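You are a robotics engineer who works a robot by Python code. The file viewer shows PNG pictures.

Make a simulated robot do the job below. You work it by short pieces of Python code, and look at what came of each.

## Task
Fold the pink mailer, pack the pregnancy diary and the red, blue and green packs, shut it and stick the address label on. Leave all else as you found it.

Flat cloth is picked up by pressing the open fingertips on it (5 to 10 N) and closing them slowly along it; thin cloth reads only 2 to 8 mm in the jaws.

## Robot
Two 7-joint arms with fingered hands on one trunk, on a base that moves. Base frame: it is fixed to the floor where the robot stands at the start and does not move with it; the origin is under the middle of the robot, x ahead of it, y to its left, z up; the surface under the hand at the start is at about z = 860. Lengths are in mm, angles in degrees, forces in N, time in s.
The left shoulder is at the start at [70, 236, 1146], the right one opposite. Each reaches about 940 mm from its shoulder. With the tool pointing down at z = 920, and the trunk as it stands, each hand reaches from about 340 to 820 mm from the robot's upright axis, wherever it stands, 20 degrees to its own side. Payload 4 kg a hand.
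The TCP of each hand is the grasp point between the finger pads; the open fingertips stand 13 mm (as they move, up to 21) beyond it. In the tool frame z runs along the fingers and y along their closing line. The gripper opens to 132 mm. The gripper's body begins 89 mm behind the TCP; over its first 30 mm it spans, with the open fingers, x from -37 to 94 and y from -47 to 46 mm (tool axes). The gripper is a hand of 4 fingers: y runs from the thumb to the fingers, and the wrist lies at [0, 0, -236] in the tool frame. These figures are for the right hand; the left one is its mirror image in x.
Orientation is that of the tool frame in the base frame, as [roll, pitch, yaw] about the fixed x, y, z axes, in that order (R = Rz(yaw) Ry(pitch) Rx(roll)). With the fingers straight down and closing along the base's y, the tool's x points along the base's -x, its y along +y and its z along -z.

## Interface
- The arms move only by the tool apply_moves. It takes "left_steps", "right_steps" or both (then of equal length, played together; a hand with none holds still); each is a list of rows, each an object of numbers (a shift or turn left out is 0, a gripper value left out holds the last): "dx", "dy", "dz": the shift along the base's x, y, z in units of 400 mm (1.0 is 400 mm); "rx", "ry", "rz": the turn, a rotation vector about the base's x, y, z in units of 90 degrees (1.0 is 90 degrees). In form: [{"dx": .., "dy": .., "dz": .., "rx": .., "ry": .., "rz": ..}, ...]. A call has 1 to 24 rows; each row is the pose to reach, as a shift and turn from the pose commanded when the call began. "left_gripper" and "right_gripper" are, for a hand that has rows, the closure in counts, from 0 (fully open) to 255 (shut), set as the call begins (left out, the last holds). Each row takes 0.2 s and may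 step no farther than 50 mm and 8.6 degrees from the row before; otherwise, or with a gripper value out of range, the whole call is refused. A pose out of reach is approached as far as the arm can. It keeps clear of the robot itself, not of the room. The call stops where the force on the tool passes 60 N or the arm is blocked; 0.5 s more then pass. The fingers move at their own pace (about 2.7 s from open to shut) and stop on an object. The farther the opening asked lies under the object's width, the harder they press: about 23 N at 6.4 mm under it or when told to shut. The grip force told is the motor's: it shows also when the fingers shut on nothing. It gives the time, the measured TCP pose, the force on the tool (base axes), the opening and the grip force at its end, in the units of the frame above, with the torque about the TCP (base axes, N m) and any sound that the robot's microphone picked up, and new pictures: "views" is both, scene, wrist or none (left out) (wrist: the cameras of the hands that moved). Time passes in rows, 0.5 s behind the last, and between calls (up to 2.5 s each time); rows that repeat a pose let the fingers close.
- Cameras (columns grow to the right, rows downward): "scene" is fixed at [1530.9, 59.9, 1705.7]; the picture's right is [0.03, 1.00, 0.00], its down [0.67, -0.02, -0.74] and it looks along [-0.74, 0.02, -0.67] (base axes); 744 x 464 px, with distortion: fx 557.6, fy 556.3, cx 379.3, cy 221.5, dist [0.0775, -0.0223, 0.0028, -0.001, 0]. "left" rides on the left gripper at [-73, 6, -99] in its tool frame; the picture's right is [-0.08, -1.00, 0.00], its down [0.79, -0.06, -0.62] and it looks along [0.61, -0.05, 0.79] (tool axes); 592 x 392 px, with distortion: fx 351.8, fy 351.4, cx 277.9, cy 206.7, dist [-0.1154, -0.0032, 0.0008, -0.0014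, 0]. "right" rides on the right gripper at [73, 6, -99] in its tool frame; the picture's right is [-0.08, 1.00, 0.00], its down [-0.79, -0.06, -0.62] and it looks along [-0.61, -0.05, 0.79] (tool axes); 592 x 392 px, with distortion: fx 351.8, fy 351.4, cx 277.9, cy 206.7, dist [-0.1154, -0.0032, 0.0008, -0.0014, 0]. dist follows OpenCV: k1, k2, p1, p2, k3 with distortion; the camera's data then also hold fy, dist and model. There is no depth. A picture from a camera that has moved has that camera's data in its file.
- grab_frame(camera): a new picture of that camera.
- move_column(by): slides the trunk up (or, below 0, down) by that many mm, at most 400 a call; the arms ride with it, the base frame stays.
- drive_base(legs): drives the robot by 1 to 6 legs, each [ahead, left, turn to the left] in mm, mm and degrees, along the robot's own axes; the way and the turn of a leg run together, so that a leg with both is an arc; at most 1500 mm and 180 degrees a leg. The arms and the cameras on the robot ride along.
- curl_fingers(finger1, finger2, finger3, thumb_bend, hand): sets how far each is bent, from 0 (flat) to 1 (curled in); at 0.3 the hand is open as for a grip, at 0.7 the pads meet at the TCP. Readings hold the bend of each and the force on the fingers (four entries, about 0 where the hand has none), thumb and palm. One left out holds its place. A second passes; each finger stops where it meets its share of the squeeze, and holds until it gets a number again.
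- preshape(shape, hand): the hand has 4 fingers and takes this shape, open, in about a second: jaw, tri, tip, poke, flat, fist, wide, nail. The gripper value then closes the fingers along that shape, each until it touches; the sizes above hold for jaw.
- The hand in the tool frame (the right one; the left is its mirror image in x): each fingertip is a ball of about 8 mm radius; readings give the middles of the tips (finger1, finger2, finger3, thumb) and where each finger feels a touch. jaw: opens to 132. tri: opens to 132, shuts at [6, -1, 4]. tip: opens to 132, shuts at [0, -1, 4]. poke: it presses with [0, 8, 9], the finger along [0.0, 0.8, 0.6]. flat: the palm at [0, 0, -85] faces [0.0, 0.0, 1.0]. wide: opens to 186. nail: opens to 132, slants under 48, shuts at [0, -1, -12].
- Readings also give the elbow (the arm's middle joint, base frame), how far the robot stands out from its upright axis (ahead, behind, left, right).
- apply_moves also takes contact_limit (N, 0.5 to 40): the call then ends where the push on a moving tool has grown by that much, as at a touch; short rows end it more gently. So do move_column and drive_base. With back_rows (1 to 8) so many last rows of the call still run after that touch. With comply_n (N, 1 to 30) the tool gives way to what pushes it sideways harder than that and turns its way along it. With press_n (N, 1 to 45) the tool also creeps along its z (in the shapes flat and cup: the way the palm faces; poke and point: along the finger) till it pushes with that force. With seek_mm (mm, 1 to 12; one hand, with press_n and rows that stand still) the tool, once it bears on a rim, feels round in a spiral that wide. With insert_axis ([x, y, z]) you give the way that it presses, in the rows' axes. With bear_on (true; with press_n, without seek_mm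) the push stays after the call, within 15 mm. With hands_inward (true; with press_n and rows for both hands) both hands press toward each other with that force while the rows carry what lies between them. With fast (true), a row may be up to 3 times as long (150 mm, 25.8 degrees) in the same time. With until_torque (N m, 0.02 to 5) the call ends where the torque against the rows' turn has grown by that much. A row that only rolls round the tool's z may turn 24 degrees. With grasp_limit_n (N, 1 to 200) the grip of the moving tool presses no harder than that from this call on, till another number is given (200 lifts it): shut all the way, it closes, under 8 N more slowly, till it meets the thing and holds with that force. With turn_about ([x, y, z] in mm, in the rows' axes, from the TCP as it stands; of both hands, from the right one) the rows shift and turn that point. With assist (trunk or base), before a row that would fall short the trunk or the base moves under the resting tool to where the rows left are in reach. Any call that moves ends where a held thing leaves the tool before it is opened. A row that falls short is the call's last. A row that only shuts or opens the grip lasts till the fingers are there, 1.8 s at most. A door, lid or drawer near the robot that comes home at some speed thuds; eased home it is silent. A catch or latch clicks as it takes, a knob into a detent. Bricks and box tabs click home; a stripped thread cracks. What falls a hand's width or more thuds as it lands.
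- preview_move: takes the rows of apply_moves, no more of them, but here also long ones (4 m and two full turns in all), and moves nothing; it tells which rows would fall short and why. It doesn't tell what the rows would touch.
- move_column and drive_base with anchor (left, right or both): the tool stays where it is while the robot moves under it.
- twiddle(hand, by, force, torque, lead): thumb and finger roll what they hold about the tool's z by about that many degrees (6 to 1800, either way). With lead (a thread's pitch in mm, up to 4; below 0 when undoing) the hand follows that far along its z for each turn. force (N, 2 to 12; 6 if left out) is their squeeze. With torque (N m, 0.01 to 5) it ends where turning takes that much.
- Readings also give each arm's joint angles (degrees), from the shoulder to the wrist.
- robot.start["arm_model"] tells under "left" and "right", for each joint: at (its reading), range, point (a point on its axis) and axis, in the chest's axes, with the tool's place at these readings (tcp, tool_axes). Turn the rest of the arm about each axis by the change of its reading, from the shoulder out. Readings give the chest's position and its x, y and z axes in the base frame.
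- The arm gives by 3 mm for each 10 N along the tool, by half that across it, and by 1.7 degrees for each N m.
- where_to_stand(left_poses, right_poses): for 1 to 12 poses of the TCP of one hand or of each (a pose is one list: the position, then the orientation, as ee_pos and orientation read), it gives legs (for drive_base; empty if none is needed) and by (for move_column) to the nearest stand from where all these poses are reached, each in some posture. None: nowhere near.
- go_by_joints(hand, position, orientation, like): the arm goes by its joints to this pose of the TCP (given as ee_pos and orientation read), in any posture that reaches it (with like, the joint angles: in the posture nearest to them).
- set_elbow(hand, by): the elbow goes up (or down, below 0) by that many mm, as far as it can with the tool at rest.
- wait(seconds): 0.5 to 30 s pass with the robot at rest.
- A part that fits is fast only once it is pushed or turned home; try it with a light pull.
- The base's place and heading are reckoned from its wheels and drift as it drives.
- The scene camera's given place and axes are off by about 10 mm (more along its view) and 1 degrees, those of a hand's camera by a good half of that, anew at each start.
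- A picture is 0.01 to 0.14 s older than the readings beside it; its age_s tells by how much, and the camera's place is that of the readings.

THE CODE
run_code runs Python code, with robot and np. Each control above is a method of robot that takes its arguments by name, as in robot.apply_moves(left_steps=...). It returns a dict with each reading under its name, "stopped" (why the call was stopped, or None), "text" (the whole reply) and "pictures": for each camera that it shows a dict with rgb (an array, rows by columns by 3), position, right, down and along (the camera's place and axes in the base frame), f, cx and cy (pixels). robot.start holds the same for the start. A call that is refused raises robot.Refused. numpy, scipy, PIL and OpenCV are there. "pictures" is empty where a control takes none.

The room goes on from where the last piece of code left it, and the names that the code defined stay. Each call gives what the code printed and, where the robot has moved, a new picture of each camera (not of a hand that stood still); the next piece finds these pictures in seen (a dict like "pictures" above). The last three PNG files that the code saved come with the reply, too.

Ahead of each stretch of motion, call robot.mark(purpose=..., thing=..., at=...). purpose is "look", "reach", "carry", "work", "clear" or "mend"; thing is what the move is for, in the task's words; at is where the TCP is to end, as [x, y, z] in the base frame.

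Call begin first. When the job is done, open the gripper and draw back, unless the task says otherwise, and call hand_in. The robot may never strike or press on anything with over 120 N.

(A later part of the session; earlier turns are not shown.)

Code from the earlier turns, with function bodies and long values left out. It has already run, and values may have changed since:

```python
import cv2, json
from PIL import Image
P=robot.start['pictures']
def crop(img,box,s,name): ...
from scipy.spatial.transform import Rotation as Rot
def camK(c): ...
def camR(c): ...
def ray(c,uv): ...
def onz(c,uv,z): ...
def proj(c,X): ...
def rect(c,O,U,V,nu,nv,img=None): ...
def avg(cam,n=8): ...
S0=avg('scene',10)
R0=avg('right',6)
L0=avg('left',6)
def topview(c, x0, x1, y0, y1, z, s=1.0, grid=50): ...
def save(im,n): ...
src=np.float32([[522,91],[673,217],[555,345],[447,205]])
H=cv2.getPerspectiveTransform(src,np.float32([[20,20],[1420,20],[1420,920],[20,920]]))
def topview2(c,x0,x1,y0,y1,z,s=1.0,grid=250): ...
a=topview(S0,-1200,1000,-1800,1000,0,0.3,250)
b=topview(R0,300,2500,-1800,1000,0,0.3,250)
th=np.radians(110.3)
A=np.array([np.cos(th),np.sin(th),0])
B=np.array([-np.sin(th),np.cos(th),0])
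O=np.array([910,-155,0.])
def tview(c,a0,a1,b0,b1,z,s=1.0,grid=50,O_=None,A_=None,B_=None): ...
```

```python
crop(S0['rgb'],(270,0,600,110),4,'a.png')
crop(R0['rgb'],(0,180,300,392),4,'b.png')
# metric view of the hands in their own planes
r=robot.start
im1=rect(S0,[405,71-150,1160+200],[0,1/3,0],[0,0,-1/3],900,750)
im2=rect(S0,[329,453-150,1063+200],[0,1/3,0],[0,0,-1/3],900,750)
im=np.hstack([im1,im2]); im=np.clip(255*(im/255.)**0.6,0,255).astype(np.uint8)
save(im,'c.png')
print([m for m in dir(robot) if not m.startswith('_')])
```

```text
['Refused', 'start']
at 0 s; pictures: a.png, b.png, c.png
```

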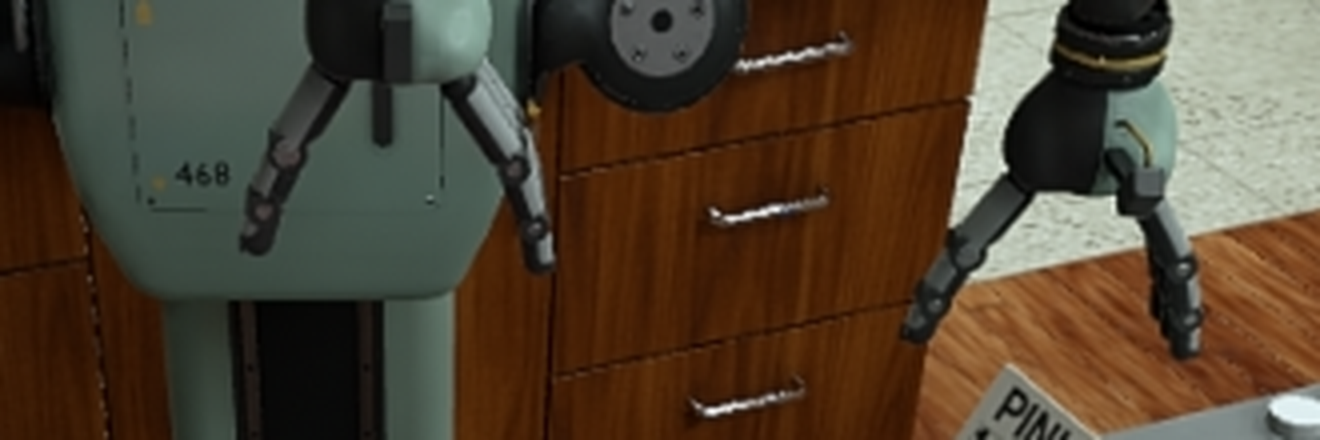

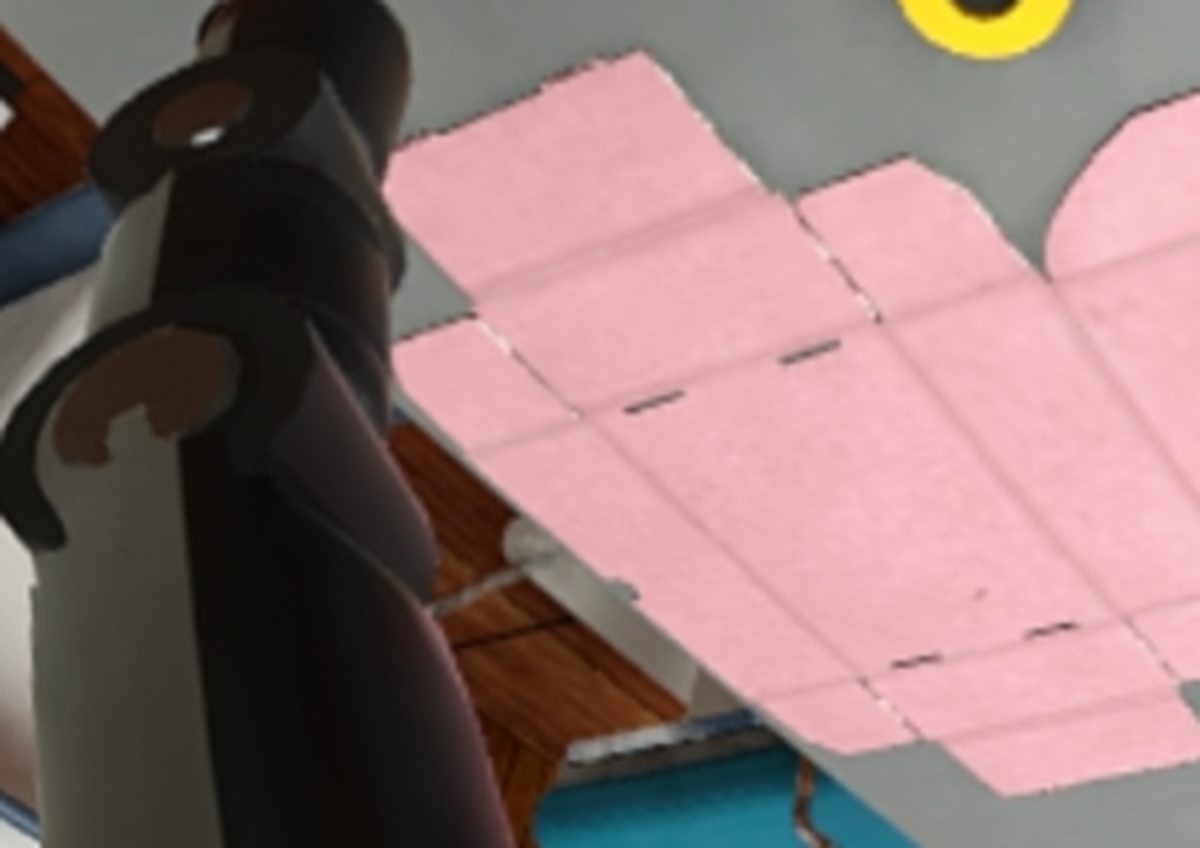

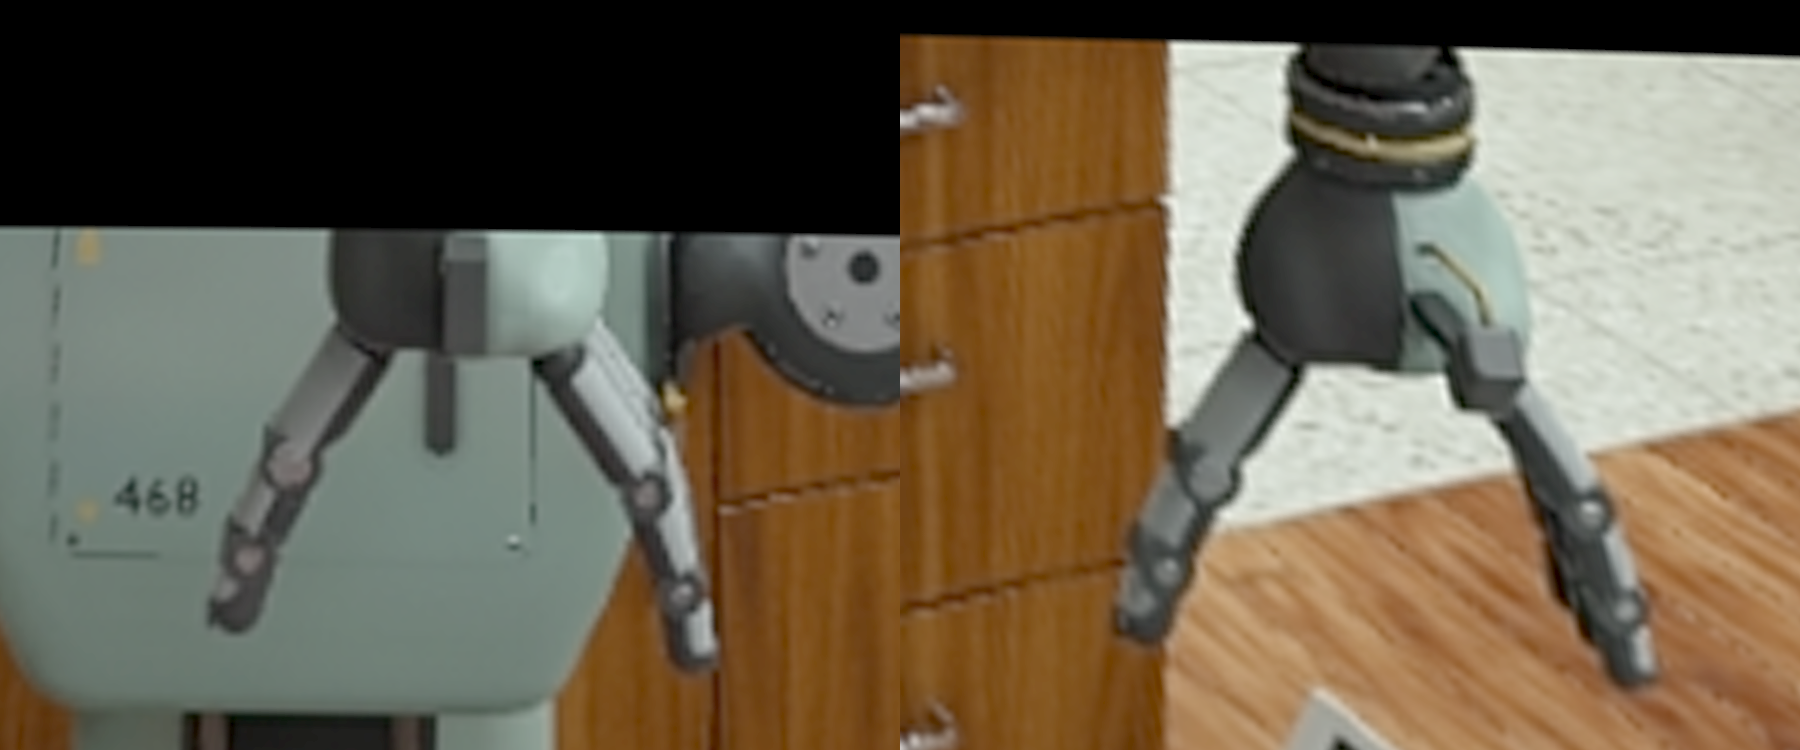

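```python
from scipy.optimize import least_squares
AM=robot.start['arm_model']
def rv2R(v): return Rot.from_rotvec(v).as_matrix()
def _rot(ax,t):
    x,y,z=ax; c,s=np.cos(t),np.sin(t); C=1-c
    return np.array([[c+x*x*C,x*y*C-z*s,x*z*C+y*s],[y*x*C+z*s,c+y*y*C,y*z*C-x*s],[z*x*C-y*s,z*y*C+x*s,c+z*z*C]])
_M={h:dict(at=np.array(AM[h]['at']),pt=np.array(AM[h]['point']),ax=np.array(AM[h]['axis'])/np.linalg.norm(AM[h]['axis'],axis=1)[:,None],
           tcp=np.array(AM[h]['tcp']),Rt=Rot.from_matrix(np.array(AM[h]['tool_axes']).T).as_matrix(),rng=np.array(AM[h]['range'])) for h in('left','right')}
def fk(h,q):
    m=_M[h]; R=np.eye(3); t=np.zeros(3); pts=[]; axs=[]
    for i in range(7):
        pts.append(R@m['pt'][i]+t); axs.append(R@m['ax'][i])
        Ri=_rot(m['ax'][i],np.radians(q[i]-m['at'][i]))
        t=t+R@(m['pt'][i]-Ri@m['pt'][i]); R=R@Ri
    return R@m['tcp']+t,R@m['Rt'],np.array(pts),np.array(axs)
def ik(h,p,R,q0,it=60,margin=3):
    m=_M[h]; q=np.array(q0,float); lo=m['rng'][:,0]+margin; hi=m['rng'][:,1]-margin
    for k in range(it):
        pp,RR,pts,axs=fk(h,q)
        e=np.r_[(p-pp)/300,Rot.from_matrix(R@RR.T).as_rotvec()]
        if np.linalg.norm(e)<1e-3: break
        J=np.vstack([np.cross(axs,pp-pts).T/300,axs.T]); w=np.ones(7)
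        for _ in range(3):
            Jw=J*w; dq=w*(Jw.T@np.linalg.solve(Jw@Jw.T+0.003*np.eye(6),e))
            bad=((q<=lo+1e-6)&(dq<0))|((q>=hi-1e-6)&(dq>0))
            if not bad.any(): break
            w[bad]=0
        n=np.abs(dq).max()
        if n>0.4: dq*=0.4/n
        q=np.clip(q+np.degrees(dq),lo,hi)
    pp,RR,pts,axs=fk(h,q)
    return q,np.linalg.norm(p-pp),np.degrees(np.linalg.norm(Rot.from_matrix(R@RR.T).as_rotvec())),pts
for h in('left','right'):
    p,R,pts,axs=fk(h,_M[h]['at']); print(h,p,np.linalg.norm(pts[3]-pts[1]),np.linalg.norm(pts[5]-pts[3]))
    print(fk(h,[0,0,0,2,0,0,0])[2])
def unit(v): v=np.array(v,float); return v/np.linalg.norm(v)
def frame(z,y):
    z=unit(z); y=np.array(y,float); y=unit(y-z*(y@z)); return np.c_[np.cross(y,z),y,z]
rng=np.random.default_rng(0)
def sols(h,p,R,n=14):
    m=_M[h]; out=[]
    for i in range(n):
        q0=rng.uniform(m['rng'][:,0]*0.8,m['rng'][:,1]*0.8)
        q,ep,er,pts=ik(h,p,R,q0)
        if ep<2 and er<1: out.append((np.minimum(q-m['rng'][:,0],m['rng'][:,1]-q).min(),q,pts[3]))
    out.sort(key=lambda t:-t[0]); return out
for sa in(-430,-480,-530):
  for cz in(1146,1300):
    print('stand',sa,'chest z',cz)
    for nm,h,p,R in [('front','right',[-110,-50,-40],frame([.7,.2,-.7],[0,1,0])),
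                     ('hold','left',[60,60,10],frame([0,0,-1],[0,-1,0])),
                     ('tuckside','right',[350,-110,10],frame([0,0,-1],[0,1,0])),
                     ('backpush','right',[110,-100,60],frame([-.4,.6,-.7],[0,1,0])),
                     ('side','right',[30,-285,10],frame([0,.5,-.85],[0,1,0]))]:
        s=sols(h,np.array(p)+[-sa,0,860-cz],R,10)
        print('  ',nm,len(s),(round(s[0][0]),s[0][1].round(),s[0][2].round()) if s else '')
```

```text
left [324.2 449.6 -79.2] 348.68587582521894 317.3056728140863
[[  67.6  160.1    0.7]
 [  67.6  233.4    0.9]
 [  67.8  233.6 -103.2]
 [  99.7  234.  -346.3]
 [  78.6  234.6 -627.5]
 [  81.5  234.7 -705.9]
 [  83.5  234.8 -760.9]]
right [399.9  66.5  17.6] 348.7105103090528 300.82109301044704
[[  67.6 -164.4    0.1]
 [  67.6 -237.6   -0.1]
 [  67.8 -237.5 -104.2]
 [  99.7 -237.1 -347.3]
 [  78.6 -236.5 -628.4]
 [  81.5 -236.4 -706.8]
 [  83.6 -236.3 -761.8]]
stand -430 chest z 1146
   front 0 
   hold 1 (23, array([ 118.,   16., -121.,  105.,  -61.,   20.,   88.]), array([376., 301., 149.]))
   tuckside 0 
   backpush 3 (3, array([ 96.,  30., -99.,  69., -81.,  53.,  51.]), array([ 382., -386.,   29.]))
   side 10 (27, array([-39., 119.,  21., 114., -37.,  34.,  51.]), array([ 203., -535.,  122.]))
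stand -430 chest z 1300
   front 5 (16, array([-19.,  27., -66., 128.,  60., -41., -91.]), array([ -26., -370., -309.]))
   hold 2 (9, array([  85.,   19., -104.,   94.,  -75.,   -6.,   75.]), array([404., 316., -38.]))
   tuckside 0 
   backpush 2 (26, array([  87.,   26., -114.,   63.,  -58.,   54.,   54.]), array([ 391., -364.,  -30.]))
   side 6 (19, array([ 51.,  67., -67.,  99., -65.,  11.,  27.]), array([ 202., -546.,  -93.]))
stand -480 chest z 1146
   front 0 
   hold 1 (3, array([ 103.,   17., -103.,   90.,  -81.,   13.,   72.]), array([401., 306.,  73.]))
   tuckside 0 
   backpush 2 (18, array([ 104.,   18., -124.,   54.,  -66.,   74.,   52.]), array([ 400., -322.,   65.]))
   side 5 (19, array([-47., 125.,  27., 104., -35.,  38.,  52.]), array([ 242., -514.,  122.]))
stand -480 chest z 1300
   front 4 (19, array([-13.,  26., -61., 125.,  53., -48., -85.]), array([   8., -367., -318.]))
   hold 2 (12, array([  86.,   15., -107.,   82.,  -72.,   -1.,   67.]), array([410., 294., -29.]))
   tuckside 0 
   backpush 1 (21, array([  86.,   12., -126.,   38.,  -62.,   71.,   45.]), array([ 411., -283.,  -41.]))
   side 6 (6, array([ 97.,  -2., 134.,  85.,  78.,   6., 100.]), array([ 416., -248.,   22.]))
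stand -530 chest z 1146
   front 0 
   hold 1 (3, array([ 103.,   12., -105.,   75.,  -81.,   15.,   63.]), array([407., 277.,  70.]))
   tuckside 0 
   backpush 2 (3, array([ 100.,    5., -144.,   31.,  -54.,   96.,   55.]), array([ 414., -248.,   35.]))
   side 7 (23, array([ 106.,   57., -114.,   89.,  -61.,   34.,   37.]), array([ 276., -513.,   47.]))
stand -530 chest z 1300
   front 7 (24, array([  34.,   37., -105.,  120.,   57.,  -64.,  -46.]), array([ 226., -420., -251.]))
   hold 5 (6, array([  29.,   -9.,  -16.,   79.,   -1., -109.,  -71.]), array([ 259.,  169., -283.]))
   tuckside 0 
   backpush 5 (8, array([  66.,   -2.,   45.,   12.,  -29., -107.,  -57.]), array([ 394., -249., -123.]))
   side 5 (12, array([ 63.,  52., -73.,  73., -72.,  15.,  18.]), array([ 284., -492., -101.]))
at 0 s; pictures: none, as the robot has not moved
```

```python
def show(r,keys=('ee_pos','orientation','ft_force','grip_width')):
    print('t',r.get('t'),'stopped:',r.get('stopped'))
    for h in('left','right'):
        print(' ',h,*[f"{k}={r.get(h+'_'+k)}" for k in keys])
def leg(p0,h0,p1,h1):
    # constant body twist from pose0 to pose1 (base frame, deg)
    d=np.array(p1[:2])-np.array(p0[:2]); t=np.radians(h1-h0); c,s=np.cos(np.radians(h0)),np.sin(np.radians(h0))
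    db=np.array([c*d[0]+s*d[1],-s*d[0]+c*d[1]])
    if abs(t)>1e-6:
        V=np.array([[np.sin(t),-(1-np.cos(t))],[1-np.cos(t),np.sin(t)]])/t; db=np.linalg.solve(V,db)
    return [round(float(db[0]),1),round(float(db[1]),1),round(float(h1-h0),2)]
def W(a,b,z=0): return O+A*a+B*b+np.array([0,0,860.+z])
p0=[3.7,2.5]; h0=-0.4
w=[(W(-83,879),20.3),(W(-470,400),110.3),(W(-420,0),110.3)]
legs=[]
for p,h in w: legs.append(leg(p0,h0,p,h)); p0,h0=p,h
print(legs)
robot.mark(purpose='reach',thing='pink mailer',at=[float(v) for v in W(-15,71,300)])
r=robot.drive_base(legs=legs); print(r['text'])
```

```text
[[15.8, -554.3, 20.7], [72.3, -680.2, 90.0], [50.0, -400.0, 0.0]]
t: 9.3
left_ee_pos: [474.0, -384.9, 1062.2]
left_orientation: [-179.9, -0.1, -66.5]
left_ft_force: [-0.8, -0.2, 0.0]
left_moment: [0.03, -0.03, -0.01]
left_grip_width: 131.8
left_grip_force: 0.0
left_shape: jaw
left_bend: [0.3, 0.3, 0.3, 0.3]
left_finger forces: [0.0, 0.1, 0.1, 0.0, 0.0, 0.0]
left_fingertips: [[-22.8, 74.2, 5.0], [0.5, 74.4, 5.0], [23.1, 73.7, 4.1], [0.0, -76.1, 3.7]]
left_joint angles: [16.6, 138.7, -7.6, 124.4, -70.0, 45.0, -148.1]
left_elbow: [582.0, -664.8, 1404.0]
right_ee_pos: [793.0, -161.8, 1161.8]
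right_orientation: [-179.6, -0.1, -66.5]
right_ft_force: [-0.4, -0.1, -0.1]
right_moment: [0.02, -0.02, 0.01]
right_grip_width: 132.0
right_grip_force: 0.1
right_shape: jaw
right_bend: [0.3, 0.3, 0.3, 0.3]
right_finger forces: [0.0, 0.0, 0.1, 0.0, 0.0, 0.0]
right_fingertips: [[23.7, 73.9, 4.7], [0.5, 74.0, 5.0], [-23.0, 73.6, 5.1], [-0.1, -75.4, 3.9]]
right_joint angles: [146.5, -1.4, -101.1, 85.5, -83.7, 57.2, 84.3]
right_elbow: [1096.0, -181.7, 1432.8]
trunk travel left (down, up): [-625.0, 315.0]
robot x, y, heading: [1024.5, -506.1, 113.5]
stands out: [451.0, 288.0, 553.0, 291.0]
chest position: [1018.9, -503.4, 1145.4]
chest axes: [[-0.398, 0.9174, -0.002], [-0.9174, -0.398, -0.0033], [-0.0038, 0.0005, 1.0]]
cut short: leg 2
at 9 s; pictures: scene, right, left
```

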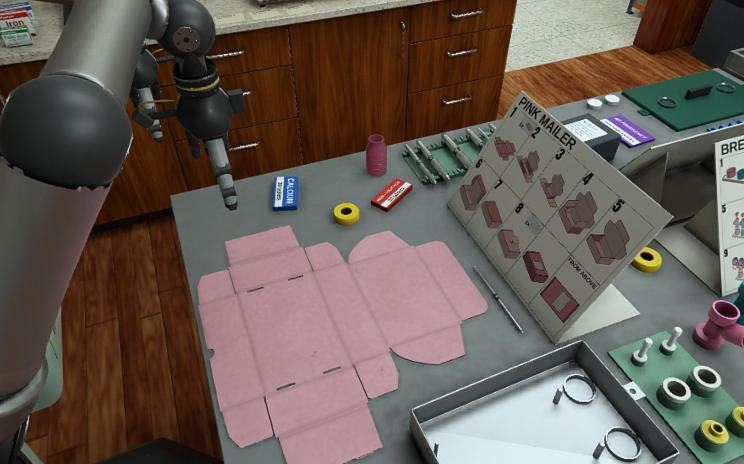

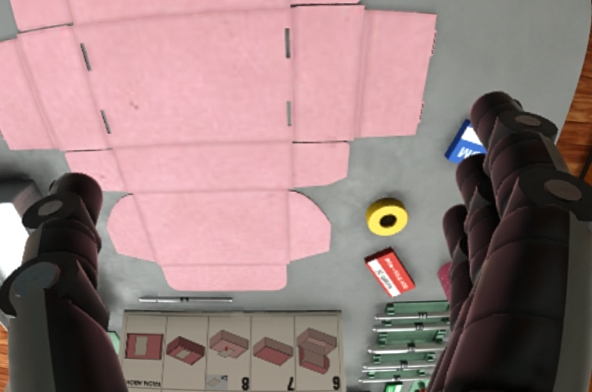

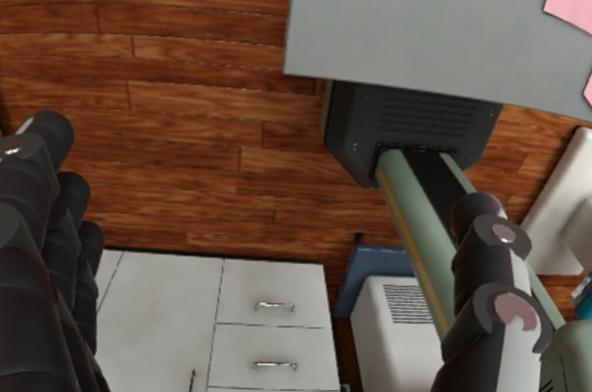

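```python
print(r['stopped'], [k for k in r.keys() if k not in robot.start])
def T(p):
    p=np.array(p,float); d=p-O; return np.stack([d@A,d@B,p[...,2]-860],-1)
print(T([1024.5,-506.1,0]), T(r['right_ee_pos']), T(r['left_ee_pos']))
R1=avg('right',6); L1=avg('left',6); S1=avg('scene',6)
save(tview(R1,-120,560,-320,380,861,2.0),'a.png')
save(tview(L1,-1600,200,-1000,1200,0,0.55,200),'b.png')
save(np.array(Image.fromarray(R1['rgb'][::-1,::-1]).resize((1480,980),Image.LANCZOS)),'c.png')
```

```text
None ['cut short']
[-369.    14.4 -860. ] [ 34.2 112.1 301.8] [-64.4 488.7 202.2]
at 9 s; pictures: a.png, b.png, c.png
```

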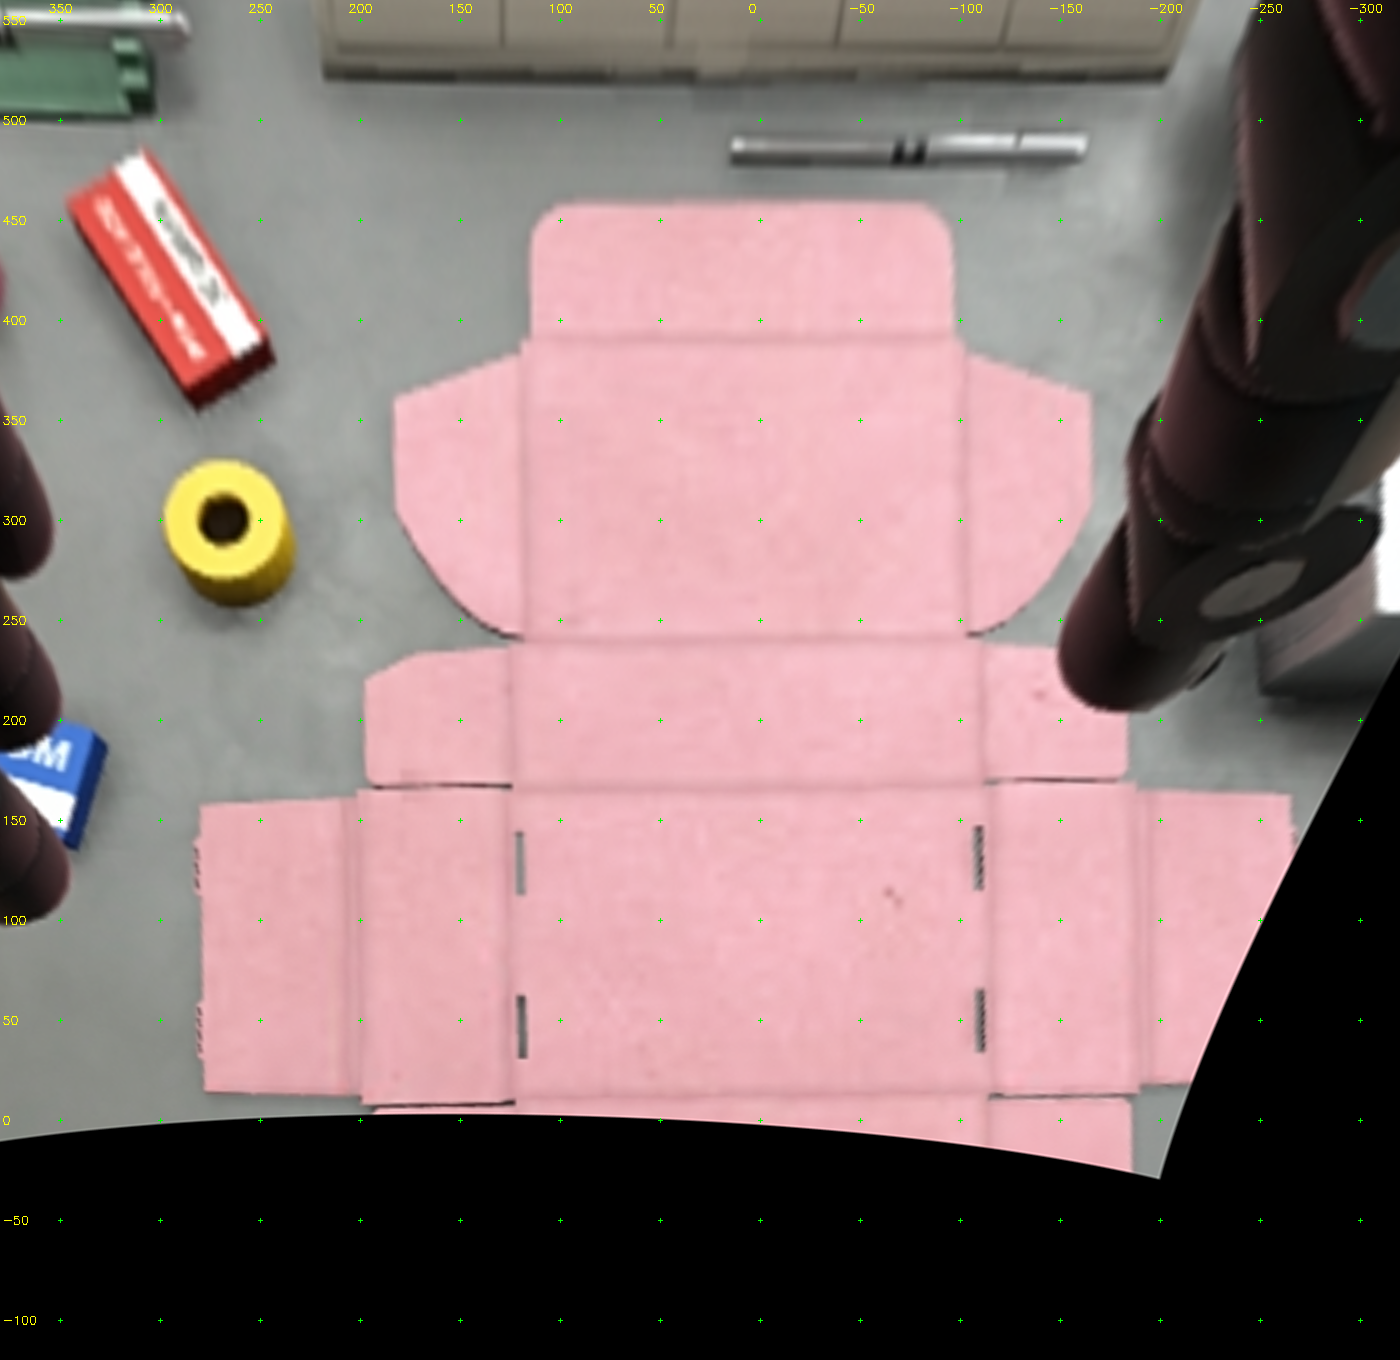

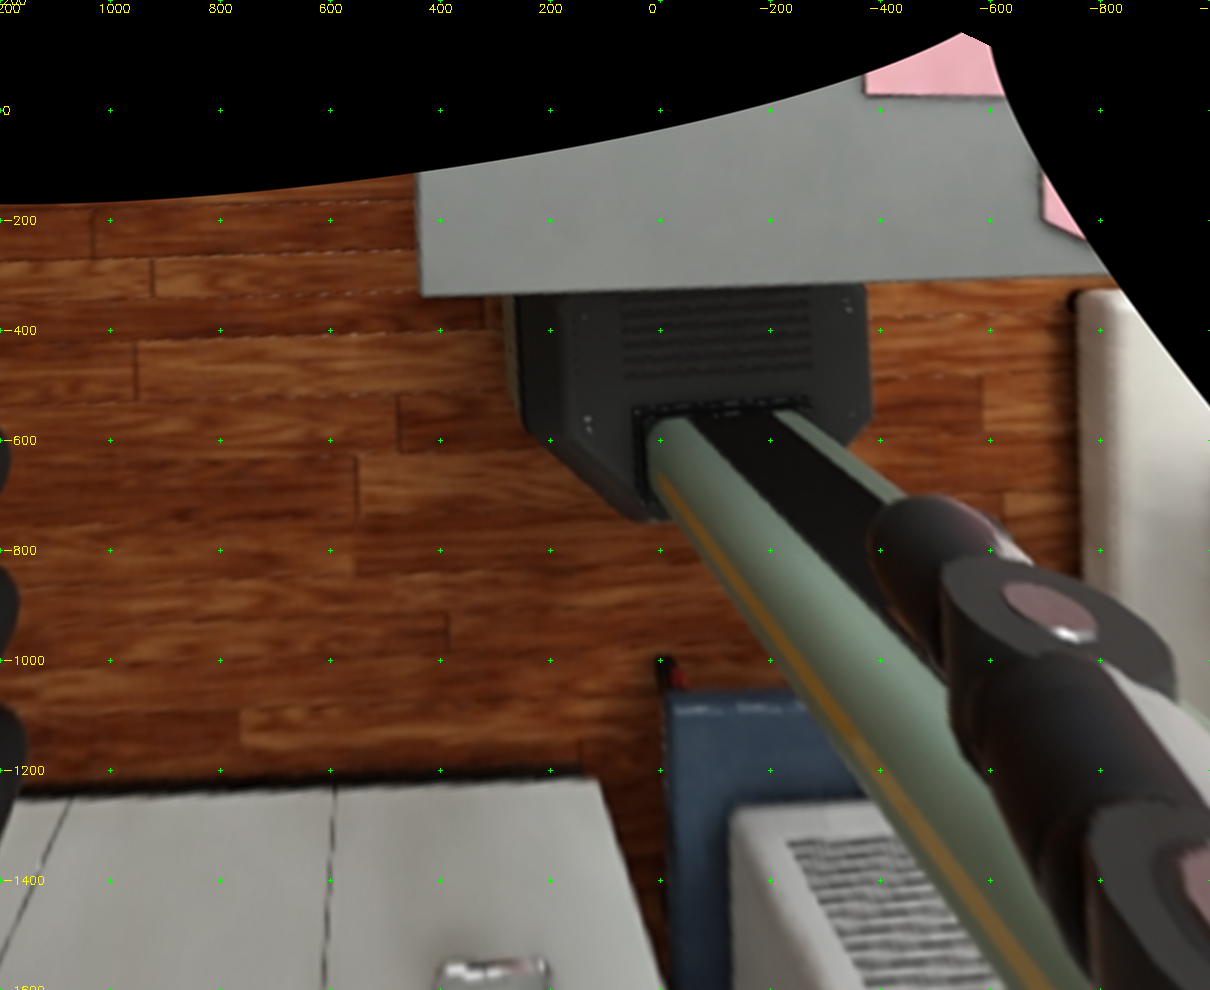

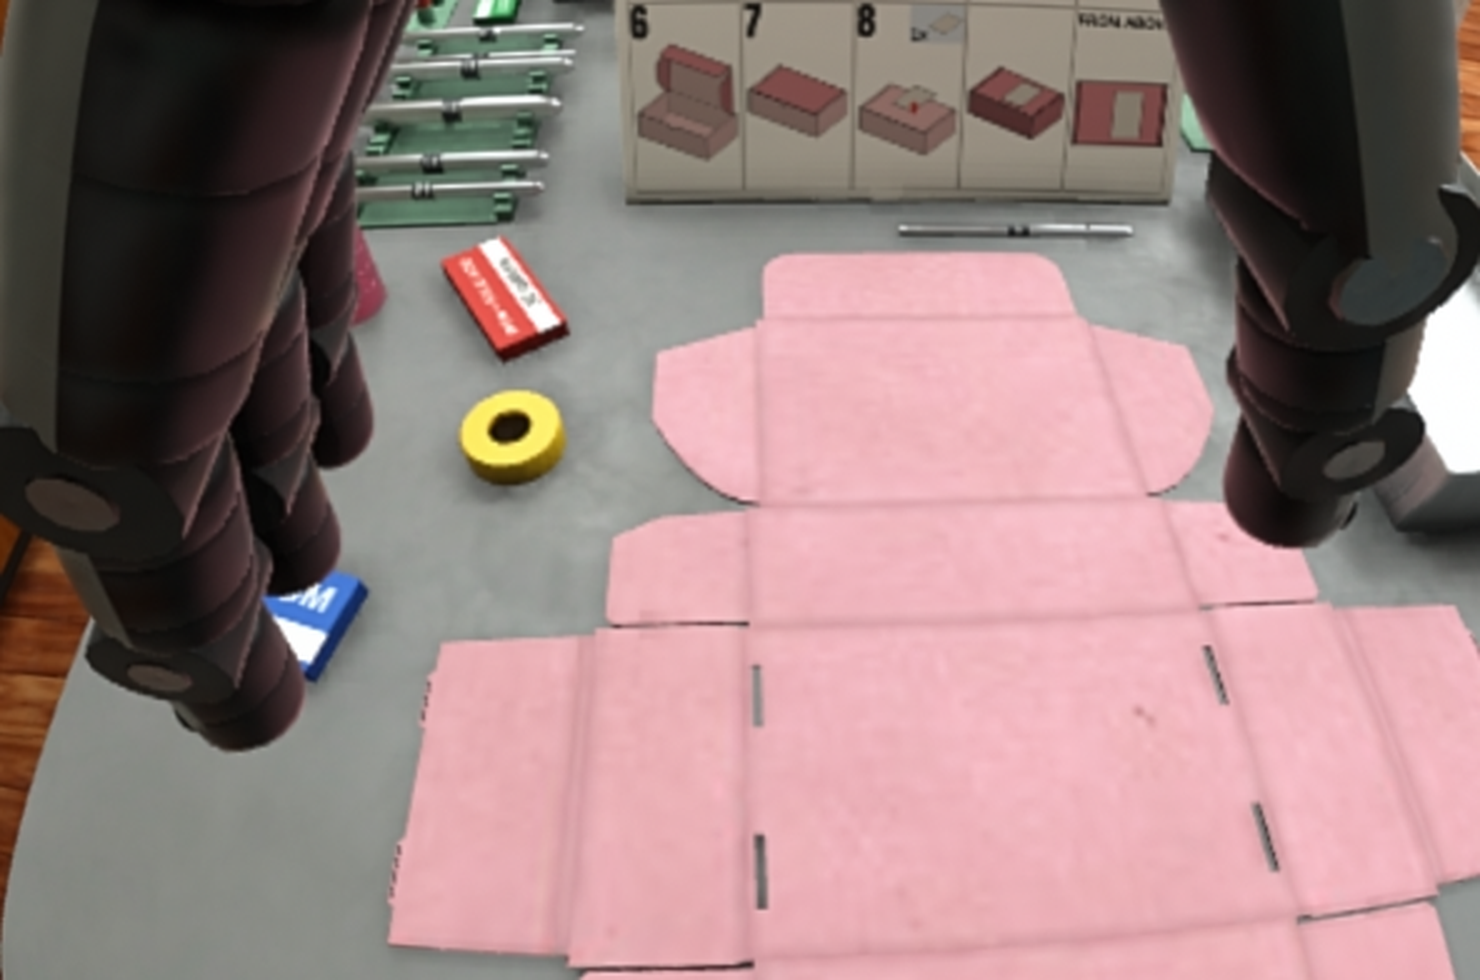

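```python
O_s,A_s,B_s=O.copy(),A.copy(),B.copy()
O=O+11.8*A+4*B; th=np.radians(111.08); A=np.array([np.cos(th),np.sin(th),0]); B=np.array([-np.sin(th),np.cos(th),0])
def enh(im,g=3.0):
    f=im.astype(float); m=cv2.GaussianBlur(f,(0,0),12); return np.clip(m+(f-m)*g,0,255).astype(np.uint8)
save(enh(tview(R1,-15,240,80,300,862,5.0,10)),'a.png')
v=tview(R1,-10,470,-300,300,862,4.0,0).astype(float).mean(2)
from scipy.signal import find_peaks
def prof_b(a0,a1):
    p=v[int((470-a1)*4):int((470-a0)*4)].mean(0); bs=300-np.arange(len(p))/4
    pk,_=find_peaks(-p,prominence=2.0); g=np.abs(np.gradient(cv2.GaussianBlur(p[None],(0,0),2)[0])); e,_=find_peaks(g,height=1.5)
    print('a',a0,a1,'dark',bs[pk],'edges',bs[e])
def prof_a(b0,b1):
    p=v[:,int((300-b1)*4):int((300-b0)*4)].mean(1); As=470-np.arange(len(p))/4
    pk,_=find_peaks(-p,prominence=2.0); g=np.abs(np.gradient(cv2.GaussianBlur(p[None],(0,0),2)[0])); e,_=find_peaks(g,height=1.5)
    print('b',b0,b1,'dark',As[pk],'edges',As[e])
prof_b(60,95); prof_b(105,128); prof_b(165,195); prof_b(300,340); prof_b(385,420)
prof_a(-50,50); prof_a(135,165); prof_a(-165,-135); prof_a(220,260); prof_a(114,117)
```

```text
a 60 95 dark [ 276.   201.2  195.   121.   -12.5  -74.  -120.2 -164.5 -193.  -199. ] edges [ 273.5 -245.8 -253.  -259.2]
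a 105 128 dark [ 276.   268.   235.   214.   201.2  195.   164.5  155.2  133.5  120.8  114.5   76.2   40.8   14.2  -42.8  -86.8 -115.  -120.5 -150.8 -192.2 -199.8 -238.8
 -260. ] edges [ 276.8  274.5  116.5  112.5 -112.  -113.2 -116.5 -270.2 -276. ]
a 165 195 dark [ 249.8  218.5  193.5  117.2    2.2  -60.   -94.5 -116.8 -191.8] edges [ 191. -189.]
a 300 340 dark [ 290.5  260.2  230.2  177.2  165.2  134.5  109.8   75.8    8.8   -7.8  -33.2 -110.  -162.5 -202.8 -259.8] edges [ 174.5 -173.  -192.2]
a 385 420 dark [ 287.2  264.5  240.8  109.   100.5   79.8   36.2  -51.2 -108.8 -246.8 -293.8] edges [ 298.2  282.8  268.   261.5  247.8  105.2 -105.2 -234.5 -250.5 -256. ]
b -50 50 dark [466.2 377.5 275.8 227.8 153.8 132.    0.8] edges [463. 445.]
b 135 165 dark [342.2 331.8 242.2 204.8 164.  157.2 150.  124.  116.8  11.   -2.2] edges [224.  158.5 156.   -1.2  -3.2  -6.8]
b -165 -135 dark [465.5 424.  404.5 366.  300.8 225.5 173.8 156.  114.   -2. ] edges [469.  461.5 458.2 222.  157.2 154.5  -0.8  -3.2]
b 220 260 dark [416.5 368.5 322.5 288.  255.5 181.8 152.8  58.2   2.8] edges [377.8 375.8 373.5 301.8 279.8 263.  248.  150.5   5.2  -7.2]
b 114 117 dark [376.  343.5 316.2 296.5 239.2 230.8 205.5 166.5 156.  132.2 116.8 104.   92.5  65.8  50.   33.8  22.    1. ] edges [371.  232.8 229.  133.8 131.  102.   52.   46.   20.5  -7.5]
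at 9 s; pictures: a.png
```

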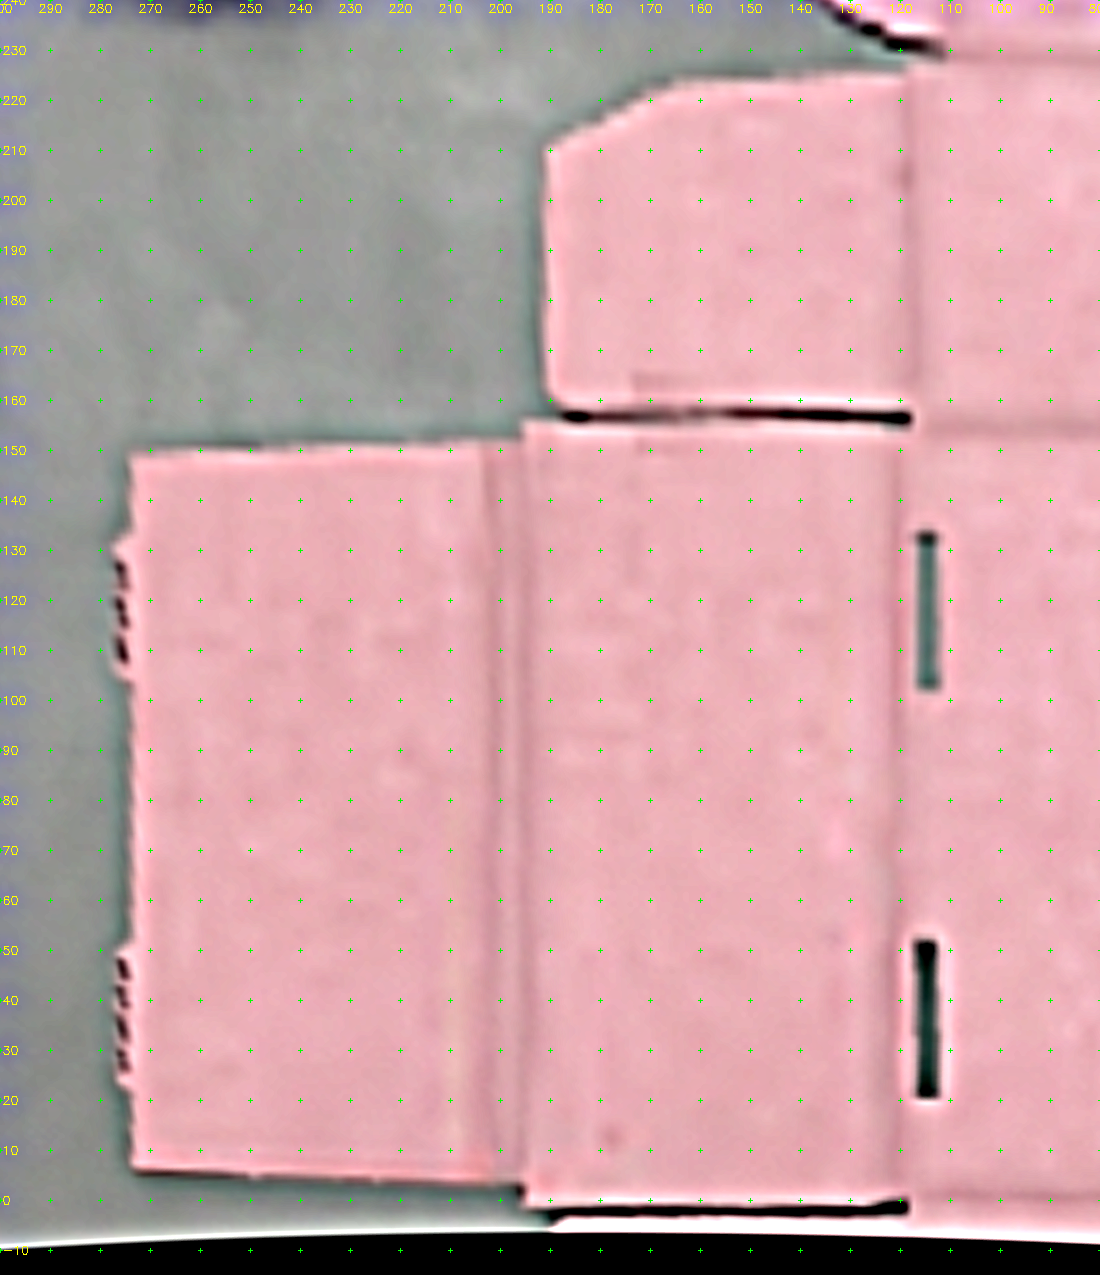

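```python
Z=np.array([0,0,1.])
def RT(): return np.c_[A,B,Z]
def W(a,b=None,z=0):
    if b is None: a,b,z=a
    return O+A*a+B*b+np.array([0,0,860.+z])
def eul2R(o): return Rot.from_euler('xyz',o,degrees=True).as_matrix()
def R2eul(R): return Rot.from_matrix(R).as_euler('xyz',degrees=True)
last=r
def pose(h,r=None):
    r=last if r is None else r
    return T(r[h+'_ee_pos']), RT().T@eul2R(r[h+'_orientation'])
CMD={h:pose(h) for h in('left','right')}
def sync(*hs):
    for h in (hs or ('left','right')): CMD[h]=pose(h)
def tips(h,r=None):
    r=last if r is None else r
    p,R=pose(h,r); return p+np.array(r[h+'_fingertips'])@R.T
def row(h,p,R):
    p0,R0=CMD[h]; d=RT()@(np.array(p)-p0)/400; v=RT()@Rot.from_matrix(R@R0.T).as_rotvec(degrees=True)/90
    return dict(dx=float(d[0]),dy=float(d[1]),dz=float(d[2]),rx=float(v[0]),ry=float(v[1]),rz=float(v[2]))
def ang(R1,R2): return np.degrees(Rot.from_matrix(R1@R2.T).magnitude())
def slerp(R0,R1,t): return Rot.from_rotvec(Rot.from_matrix(R1@R0.T).as_rotvec()*t).as_matrix()@R0
def path(h,wps,v=40,w=8,n=None,start=None,smooth=0):
    pts=[start or CMD[h]]+[(np.array(p,float),R) for p,R in wps]
    c=np.array([max(np.linalg.norm(pts[i+1][0]-pts[i][0])/v,ang(pts[i+1][1],pts[i][1])/w,1e-6) for i in range(len(pts)-1)])
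    s=np.r_[0,np.cumsum(c)]; N=n or max(1,int(np.ceil(s[-1]-1e-6))); out=[]
    for k in range(1,N+1):
        u=s[-1]*k/N; i=min(np.searchsorted(s,u-1e-9)-1,len(c)-1); i=max(i,0); t=(u-s[i])/c[i]
        out.append((pts[i][0]+(pts[i+1][0]-pts[i][0])*t,slerp(pts[i][1],pts[i+1][1],t)))
    for _ in range(smooth):
        P_=[pts[0][0]]+[o[0] for o in out]
        out=[((P_[k]+2*P_[k+1]+P_[k+2])/4,out[k][1]) for k in range(len(out)-1)]+[out[-1]]
    return out
def brief(r):
    print('t=%.1f'%r['t'],'stopped:',r['stopped'],{k:r[k] for k in r if k not in robot.start})
    for h in('left','right'):
        p,R=pose(h,r)
        print(' ',h[0].upper(),'p',p,'z',np.round(R[:,2],2).tolist(),'y',np.round(R[:,1],2).tolist(),'F',RT().T@np.array(r[h+'_ft_force']),'w',r[h+'_grip_width'],'g',r[h+'_grip_force'],'ff',r[h+'_finger forces'],'q',np.round(r[h+'_joint angles']).astype(int).tolist())
LOG=[]
def upd(r,quiet=False):
    global last
    last=r; LOG.append({k:v for k,v in r.items() if k!='pictures'})
    if not quiet: brief(r)
    return r
def run(L=None,R=None,quiet=False,**kw):
    if L is not None and R is not None:
        n=max(len(L),len(R)); L=L+[L[-1]]*(n-len(L)); R=R+[R[-1]]*(n-len(R))
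    n=len(L if L is not None else R)
    for i in range(0,n,24):
        a=dict(kw)
        if L is not None: a['left_steps']=[row('left',*x) for x in L[i:i+24]]
        if R is not None: a['right_steps']=[row('right',*x) for x in R[i:i+24]]
        r=upd(robot.apply_moves(**a),quiet)
        for h,X in(('left',L),('right',R)):
            if X is None: continue
            tgt=X[min(i+24,n)-1]
            if r['stopped'] or 'press_n' in kw or 'comply_n' in kw or np.linalg.norm(pose(h)[0]-tgt[0])>6: sync(h)
            else: CMD[h]=(np.array(tgt[0],float),tgt[1])
        if r['stopped']: break
    return r
def prev(L=None,R=None):
    a={}
    if L is not None and R is not None:
        n=max(len(L),len(R)); L=L+[L[-1]]*(n-len(L)); R=R+[R[-1]]*(n-len(R))
    if L is not None: a['left_steps']=[row('left',*x) for x in L]
    if R is not None: a['right_steps']=[row('right',*x) for x in R]
    r=robot.preview_move(**a); print(r['text']); return r
def mark(purpose,thing,p): robot.mark(purpose=purpose,thing=thing,at=[round(float(v),1) for v in W(p)])
def wpose(p,R): return [float(v) for v in np.r_[W(p),R2eul(RT()@R)]]
def chest(r=None):
    r=last if r is None else r
    return T(r['chest position']), RT().T@np.array(r['chest axes']).T
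def ikT(h,p,R,q0=None,dz=0,da=0,db=0,margin=3):
    c,C=chest(); c=c+[da,db,dz]
    q,ep,er,pts=ik(h,C.T@(np.array(p,float)-c),C.T@R,last[h+'_joint angles'] if q0 is None else q0,margin=margin)
    return q,ep,er,pts@C.T+c
def solsT(h,p,R,dz=0,da=0,n=16):
    c,C=chest(); c=c+[da,0,dz]
    return [(m,q,C@e+c) for m,q,e in sols(h,C.T@(np.array(p,float)-c),C.T@R,n)]
def tilt(deg,az,yhint):
    # tool leaning by deg from vertical, fingers pointing towards azimuth az (0=+a, 90=+b)
    t,u=np.radians(deg),np.radians(az); return frame([np.sin(t)*np.cos(u),np.sin(t)*np.sin(u),-np.cos(t)],yhint)
print(chest(),CMD)
Rh=tilt(0,0,[0,1,0]); Rf=tilt(15,0,[-1,0,0])
prev(R=[([100,-60,15],Rh)])
prev(L=[([-85,80,10],Rf)])
print(robot.where_to_stand(left_poses=[wpose([-85,80,10],Rf),wpose([20,80,60],Rf),wpose([290,170,10],tilt(45,-90,[0,1,0]))],right_poses=[wpose([100,-60,15],Rh)])['text'])
for dz in(0,150,300):
    print(dz)
    for h,p,R in(('right',[75,-60,15],Rh),('left',[-85,80,10],Rf),('left',[290,170,10],tilt(45,-90,[0,1,0]))):
        for s in solsT(h,p,R,dz)[:3]: print('  ',h,round(s[0]),s[1].round(),s[2].round())
```

```text
(array([-376.1,   19.9,  285.4]), array([[ 1., -0.,  0.],
       [ 0.,  1.,  0.],
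       [-0., -0.,  1.]])) {'left': (array([-69.6, 485.7, 202.2]), array([[-1., -0., -0.],
       [-0.,  1., -0.],
       [ 0., -0., -1.]])), 'right': (array([ 23.9, 107.8, 301.8]), array([[-1., -0., -0.],
       [-0.,  1., -0.],
       [ 0., -0., -1.]]))}
every row is in reach
right fingertips at the last pose, as now bent (base frame): [[866.0, -78.0, 870.0], [858.0, -57.0, 870.0], [850.0, -36.0, 870.0], [997.0, -3.0, 870.0]]
left hand would fall short: row 1 (row 1: joint 4, 5 at its end (1 is at the shoulder); short by 317.0 mm and 62.0 degrees; the last pose is in reach with the trunk moved by 150.0 mm; with assist the robot looks for a place from which the rows are in reach)
left fingertips at the last pose, as now bent (base frame): [[865.0, -326.0, 848.0], [886.0, -318.0, 848.0], [908.0, -309.0, 848.0], [834.0, -183.0, 887.0]]
legs: [[150.0, 0.0, 0.0]]
by: 200.0
0
   right 19 [ 127.   19. -128.  118.  -53.   20.   96.] [ -15. -294.  473.]
   right 5 [ 107.   28. -103.  115.  -79.   11.   90.] [  17. -335.  373.]
   right 4 [ 106.   28. -102.  115.  -80.   11.   90.] [  18. -336.  369.]
   left 21 [  89.   30.  -96.   54.  -63.   44. -149.] [ -9. 417. 276.]
   left 15 [  87.   29.  -90.   51.  -69.   40. -154.] [ -7. 411. 266.]
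   left 3 [  82.   26.  -75.   43.  -81.   30. -164.] [ -1. 394. 247.]
150
   right 22 [  97.   22. -120.  109.  -62.   -2.   87.] [  37. -306.  461.]
   right 10 [  87.   26. -106.  107.  -74.   -8.   83.] [  31. -326.  410.]
   right 9 [  86.   26. -105.  107.  -75.   -8.   83.] [  30. -327.  407.]
   left 8 [  94.   -0. -123.  136.  -74.  -32.   43.] [ 30. 241. 440.]
   left 5 [  90.    2. -120.  135.  -79.  -32.   42.] [ 30. 254. 420.]
   left 4 [  89.    3. -119.  135.  -80.  -33.   42.] [ 30. 259. 412.]
   left 17 [  84.   24. -130.   50.  -12.   54. -121.] [ -0. 389. 382.]
   left 16 [  84.   24. -131.   50.  -11.   54. -120.] [ -0. 389. 382.]
   left 15 [  76.   20. -103.   34.  -53.   49. -157.] [  3. 359. 347.]
300
   right 28 [  76.   19. -119.   90.  -56.  -13.   72.] [  28. -289.  488.]
   right 18 [  4.   1. -26.  94.  22. -97. -83.] [-249. -206.  241.]
   right 17 [  65.   23. -102.   87.  -67.  -22.   65.] [   2. -311.  438.]
   left 28 [   3.   29.  -72.  116.   27.  -84. -135.] [-299.  397.  267.]
   left 17 [  64.   12. -123.  112.  -67.  -53.    9.] [-18. 313. 418.]
   left 15 [  61.   14. -119.  112.  -69.  -54.    7.] [-27. 324. 405.]
at 9 s; pictures: scene
```

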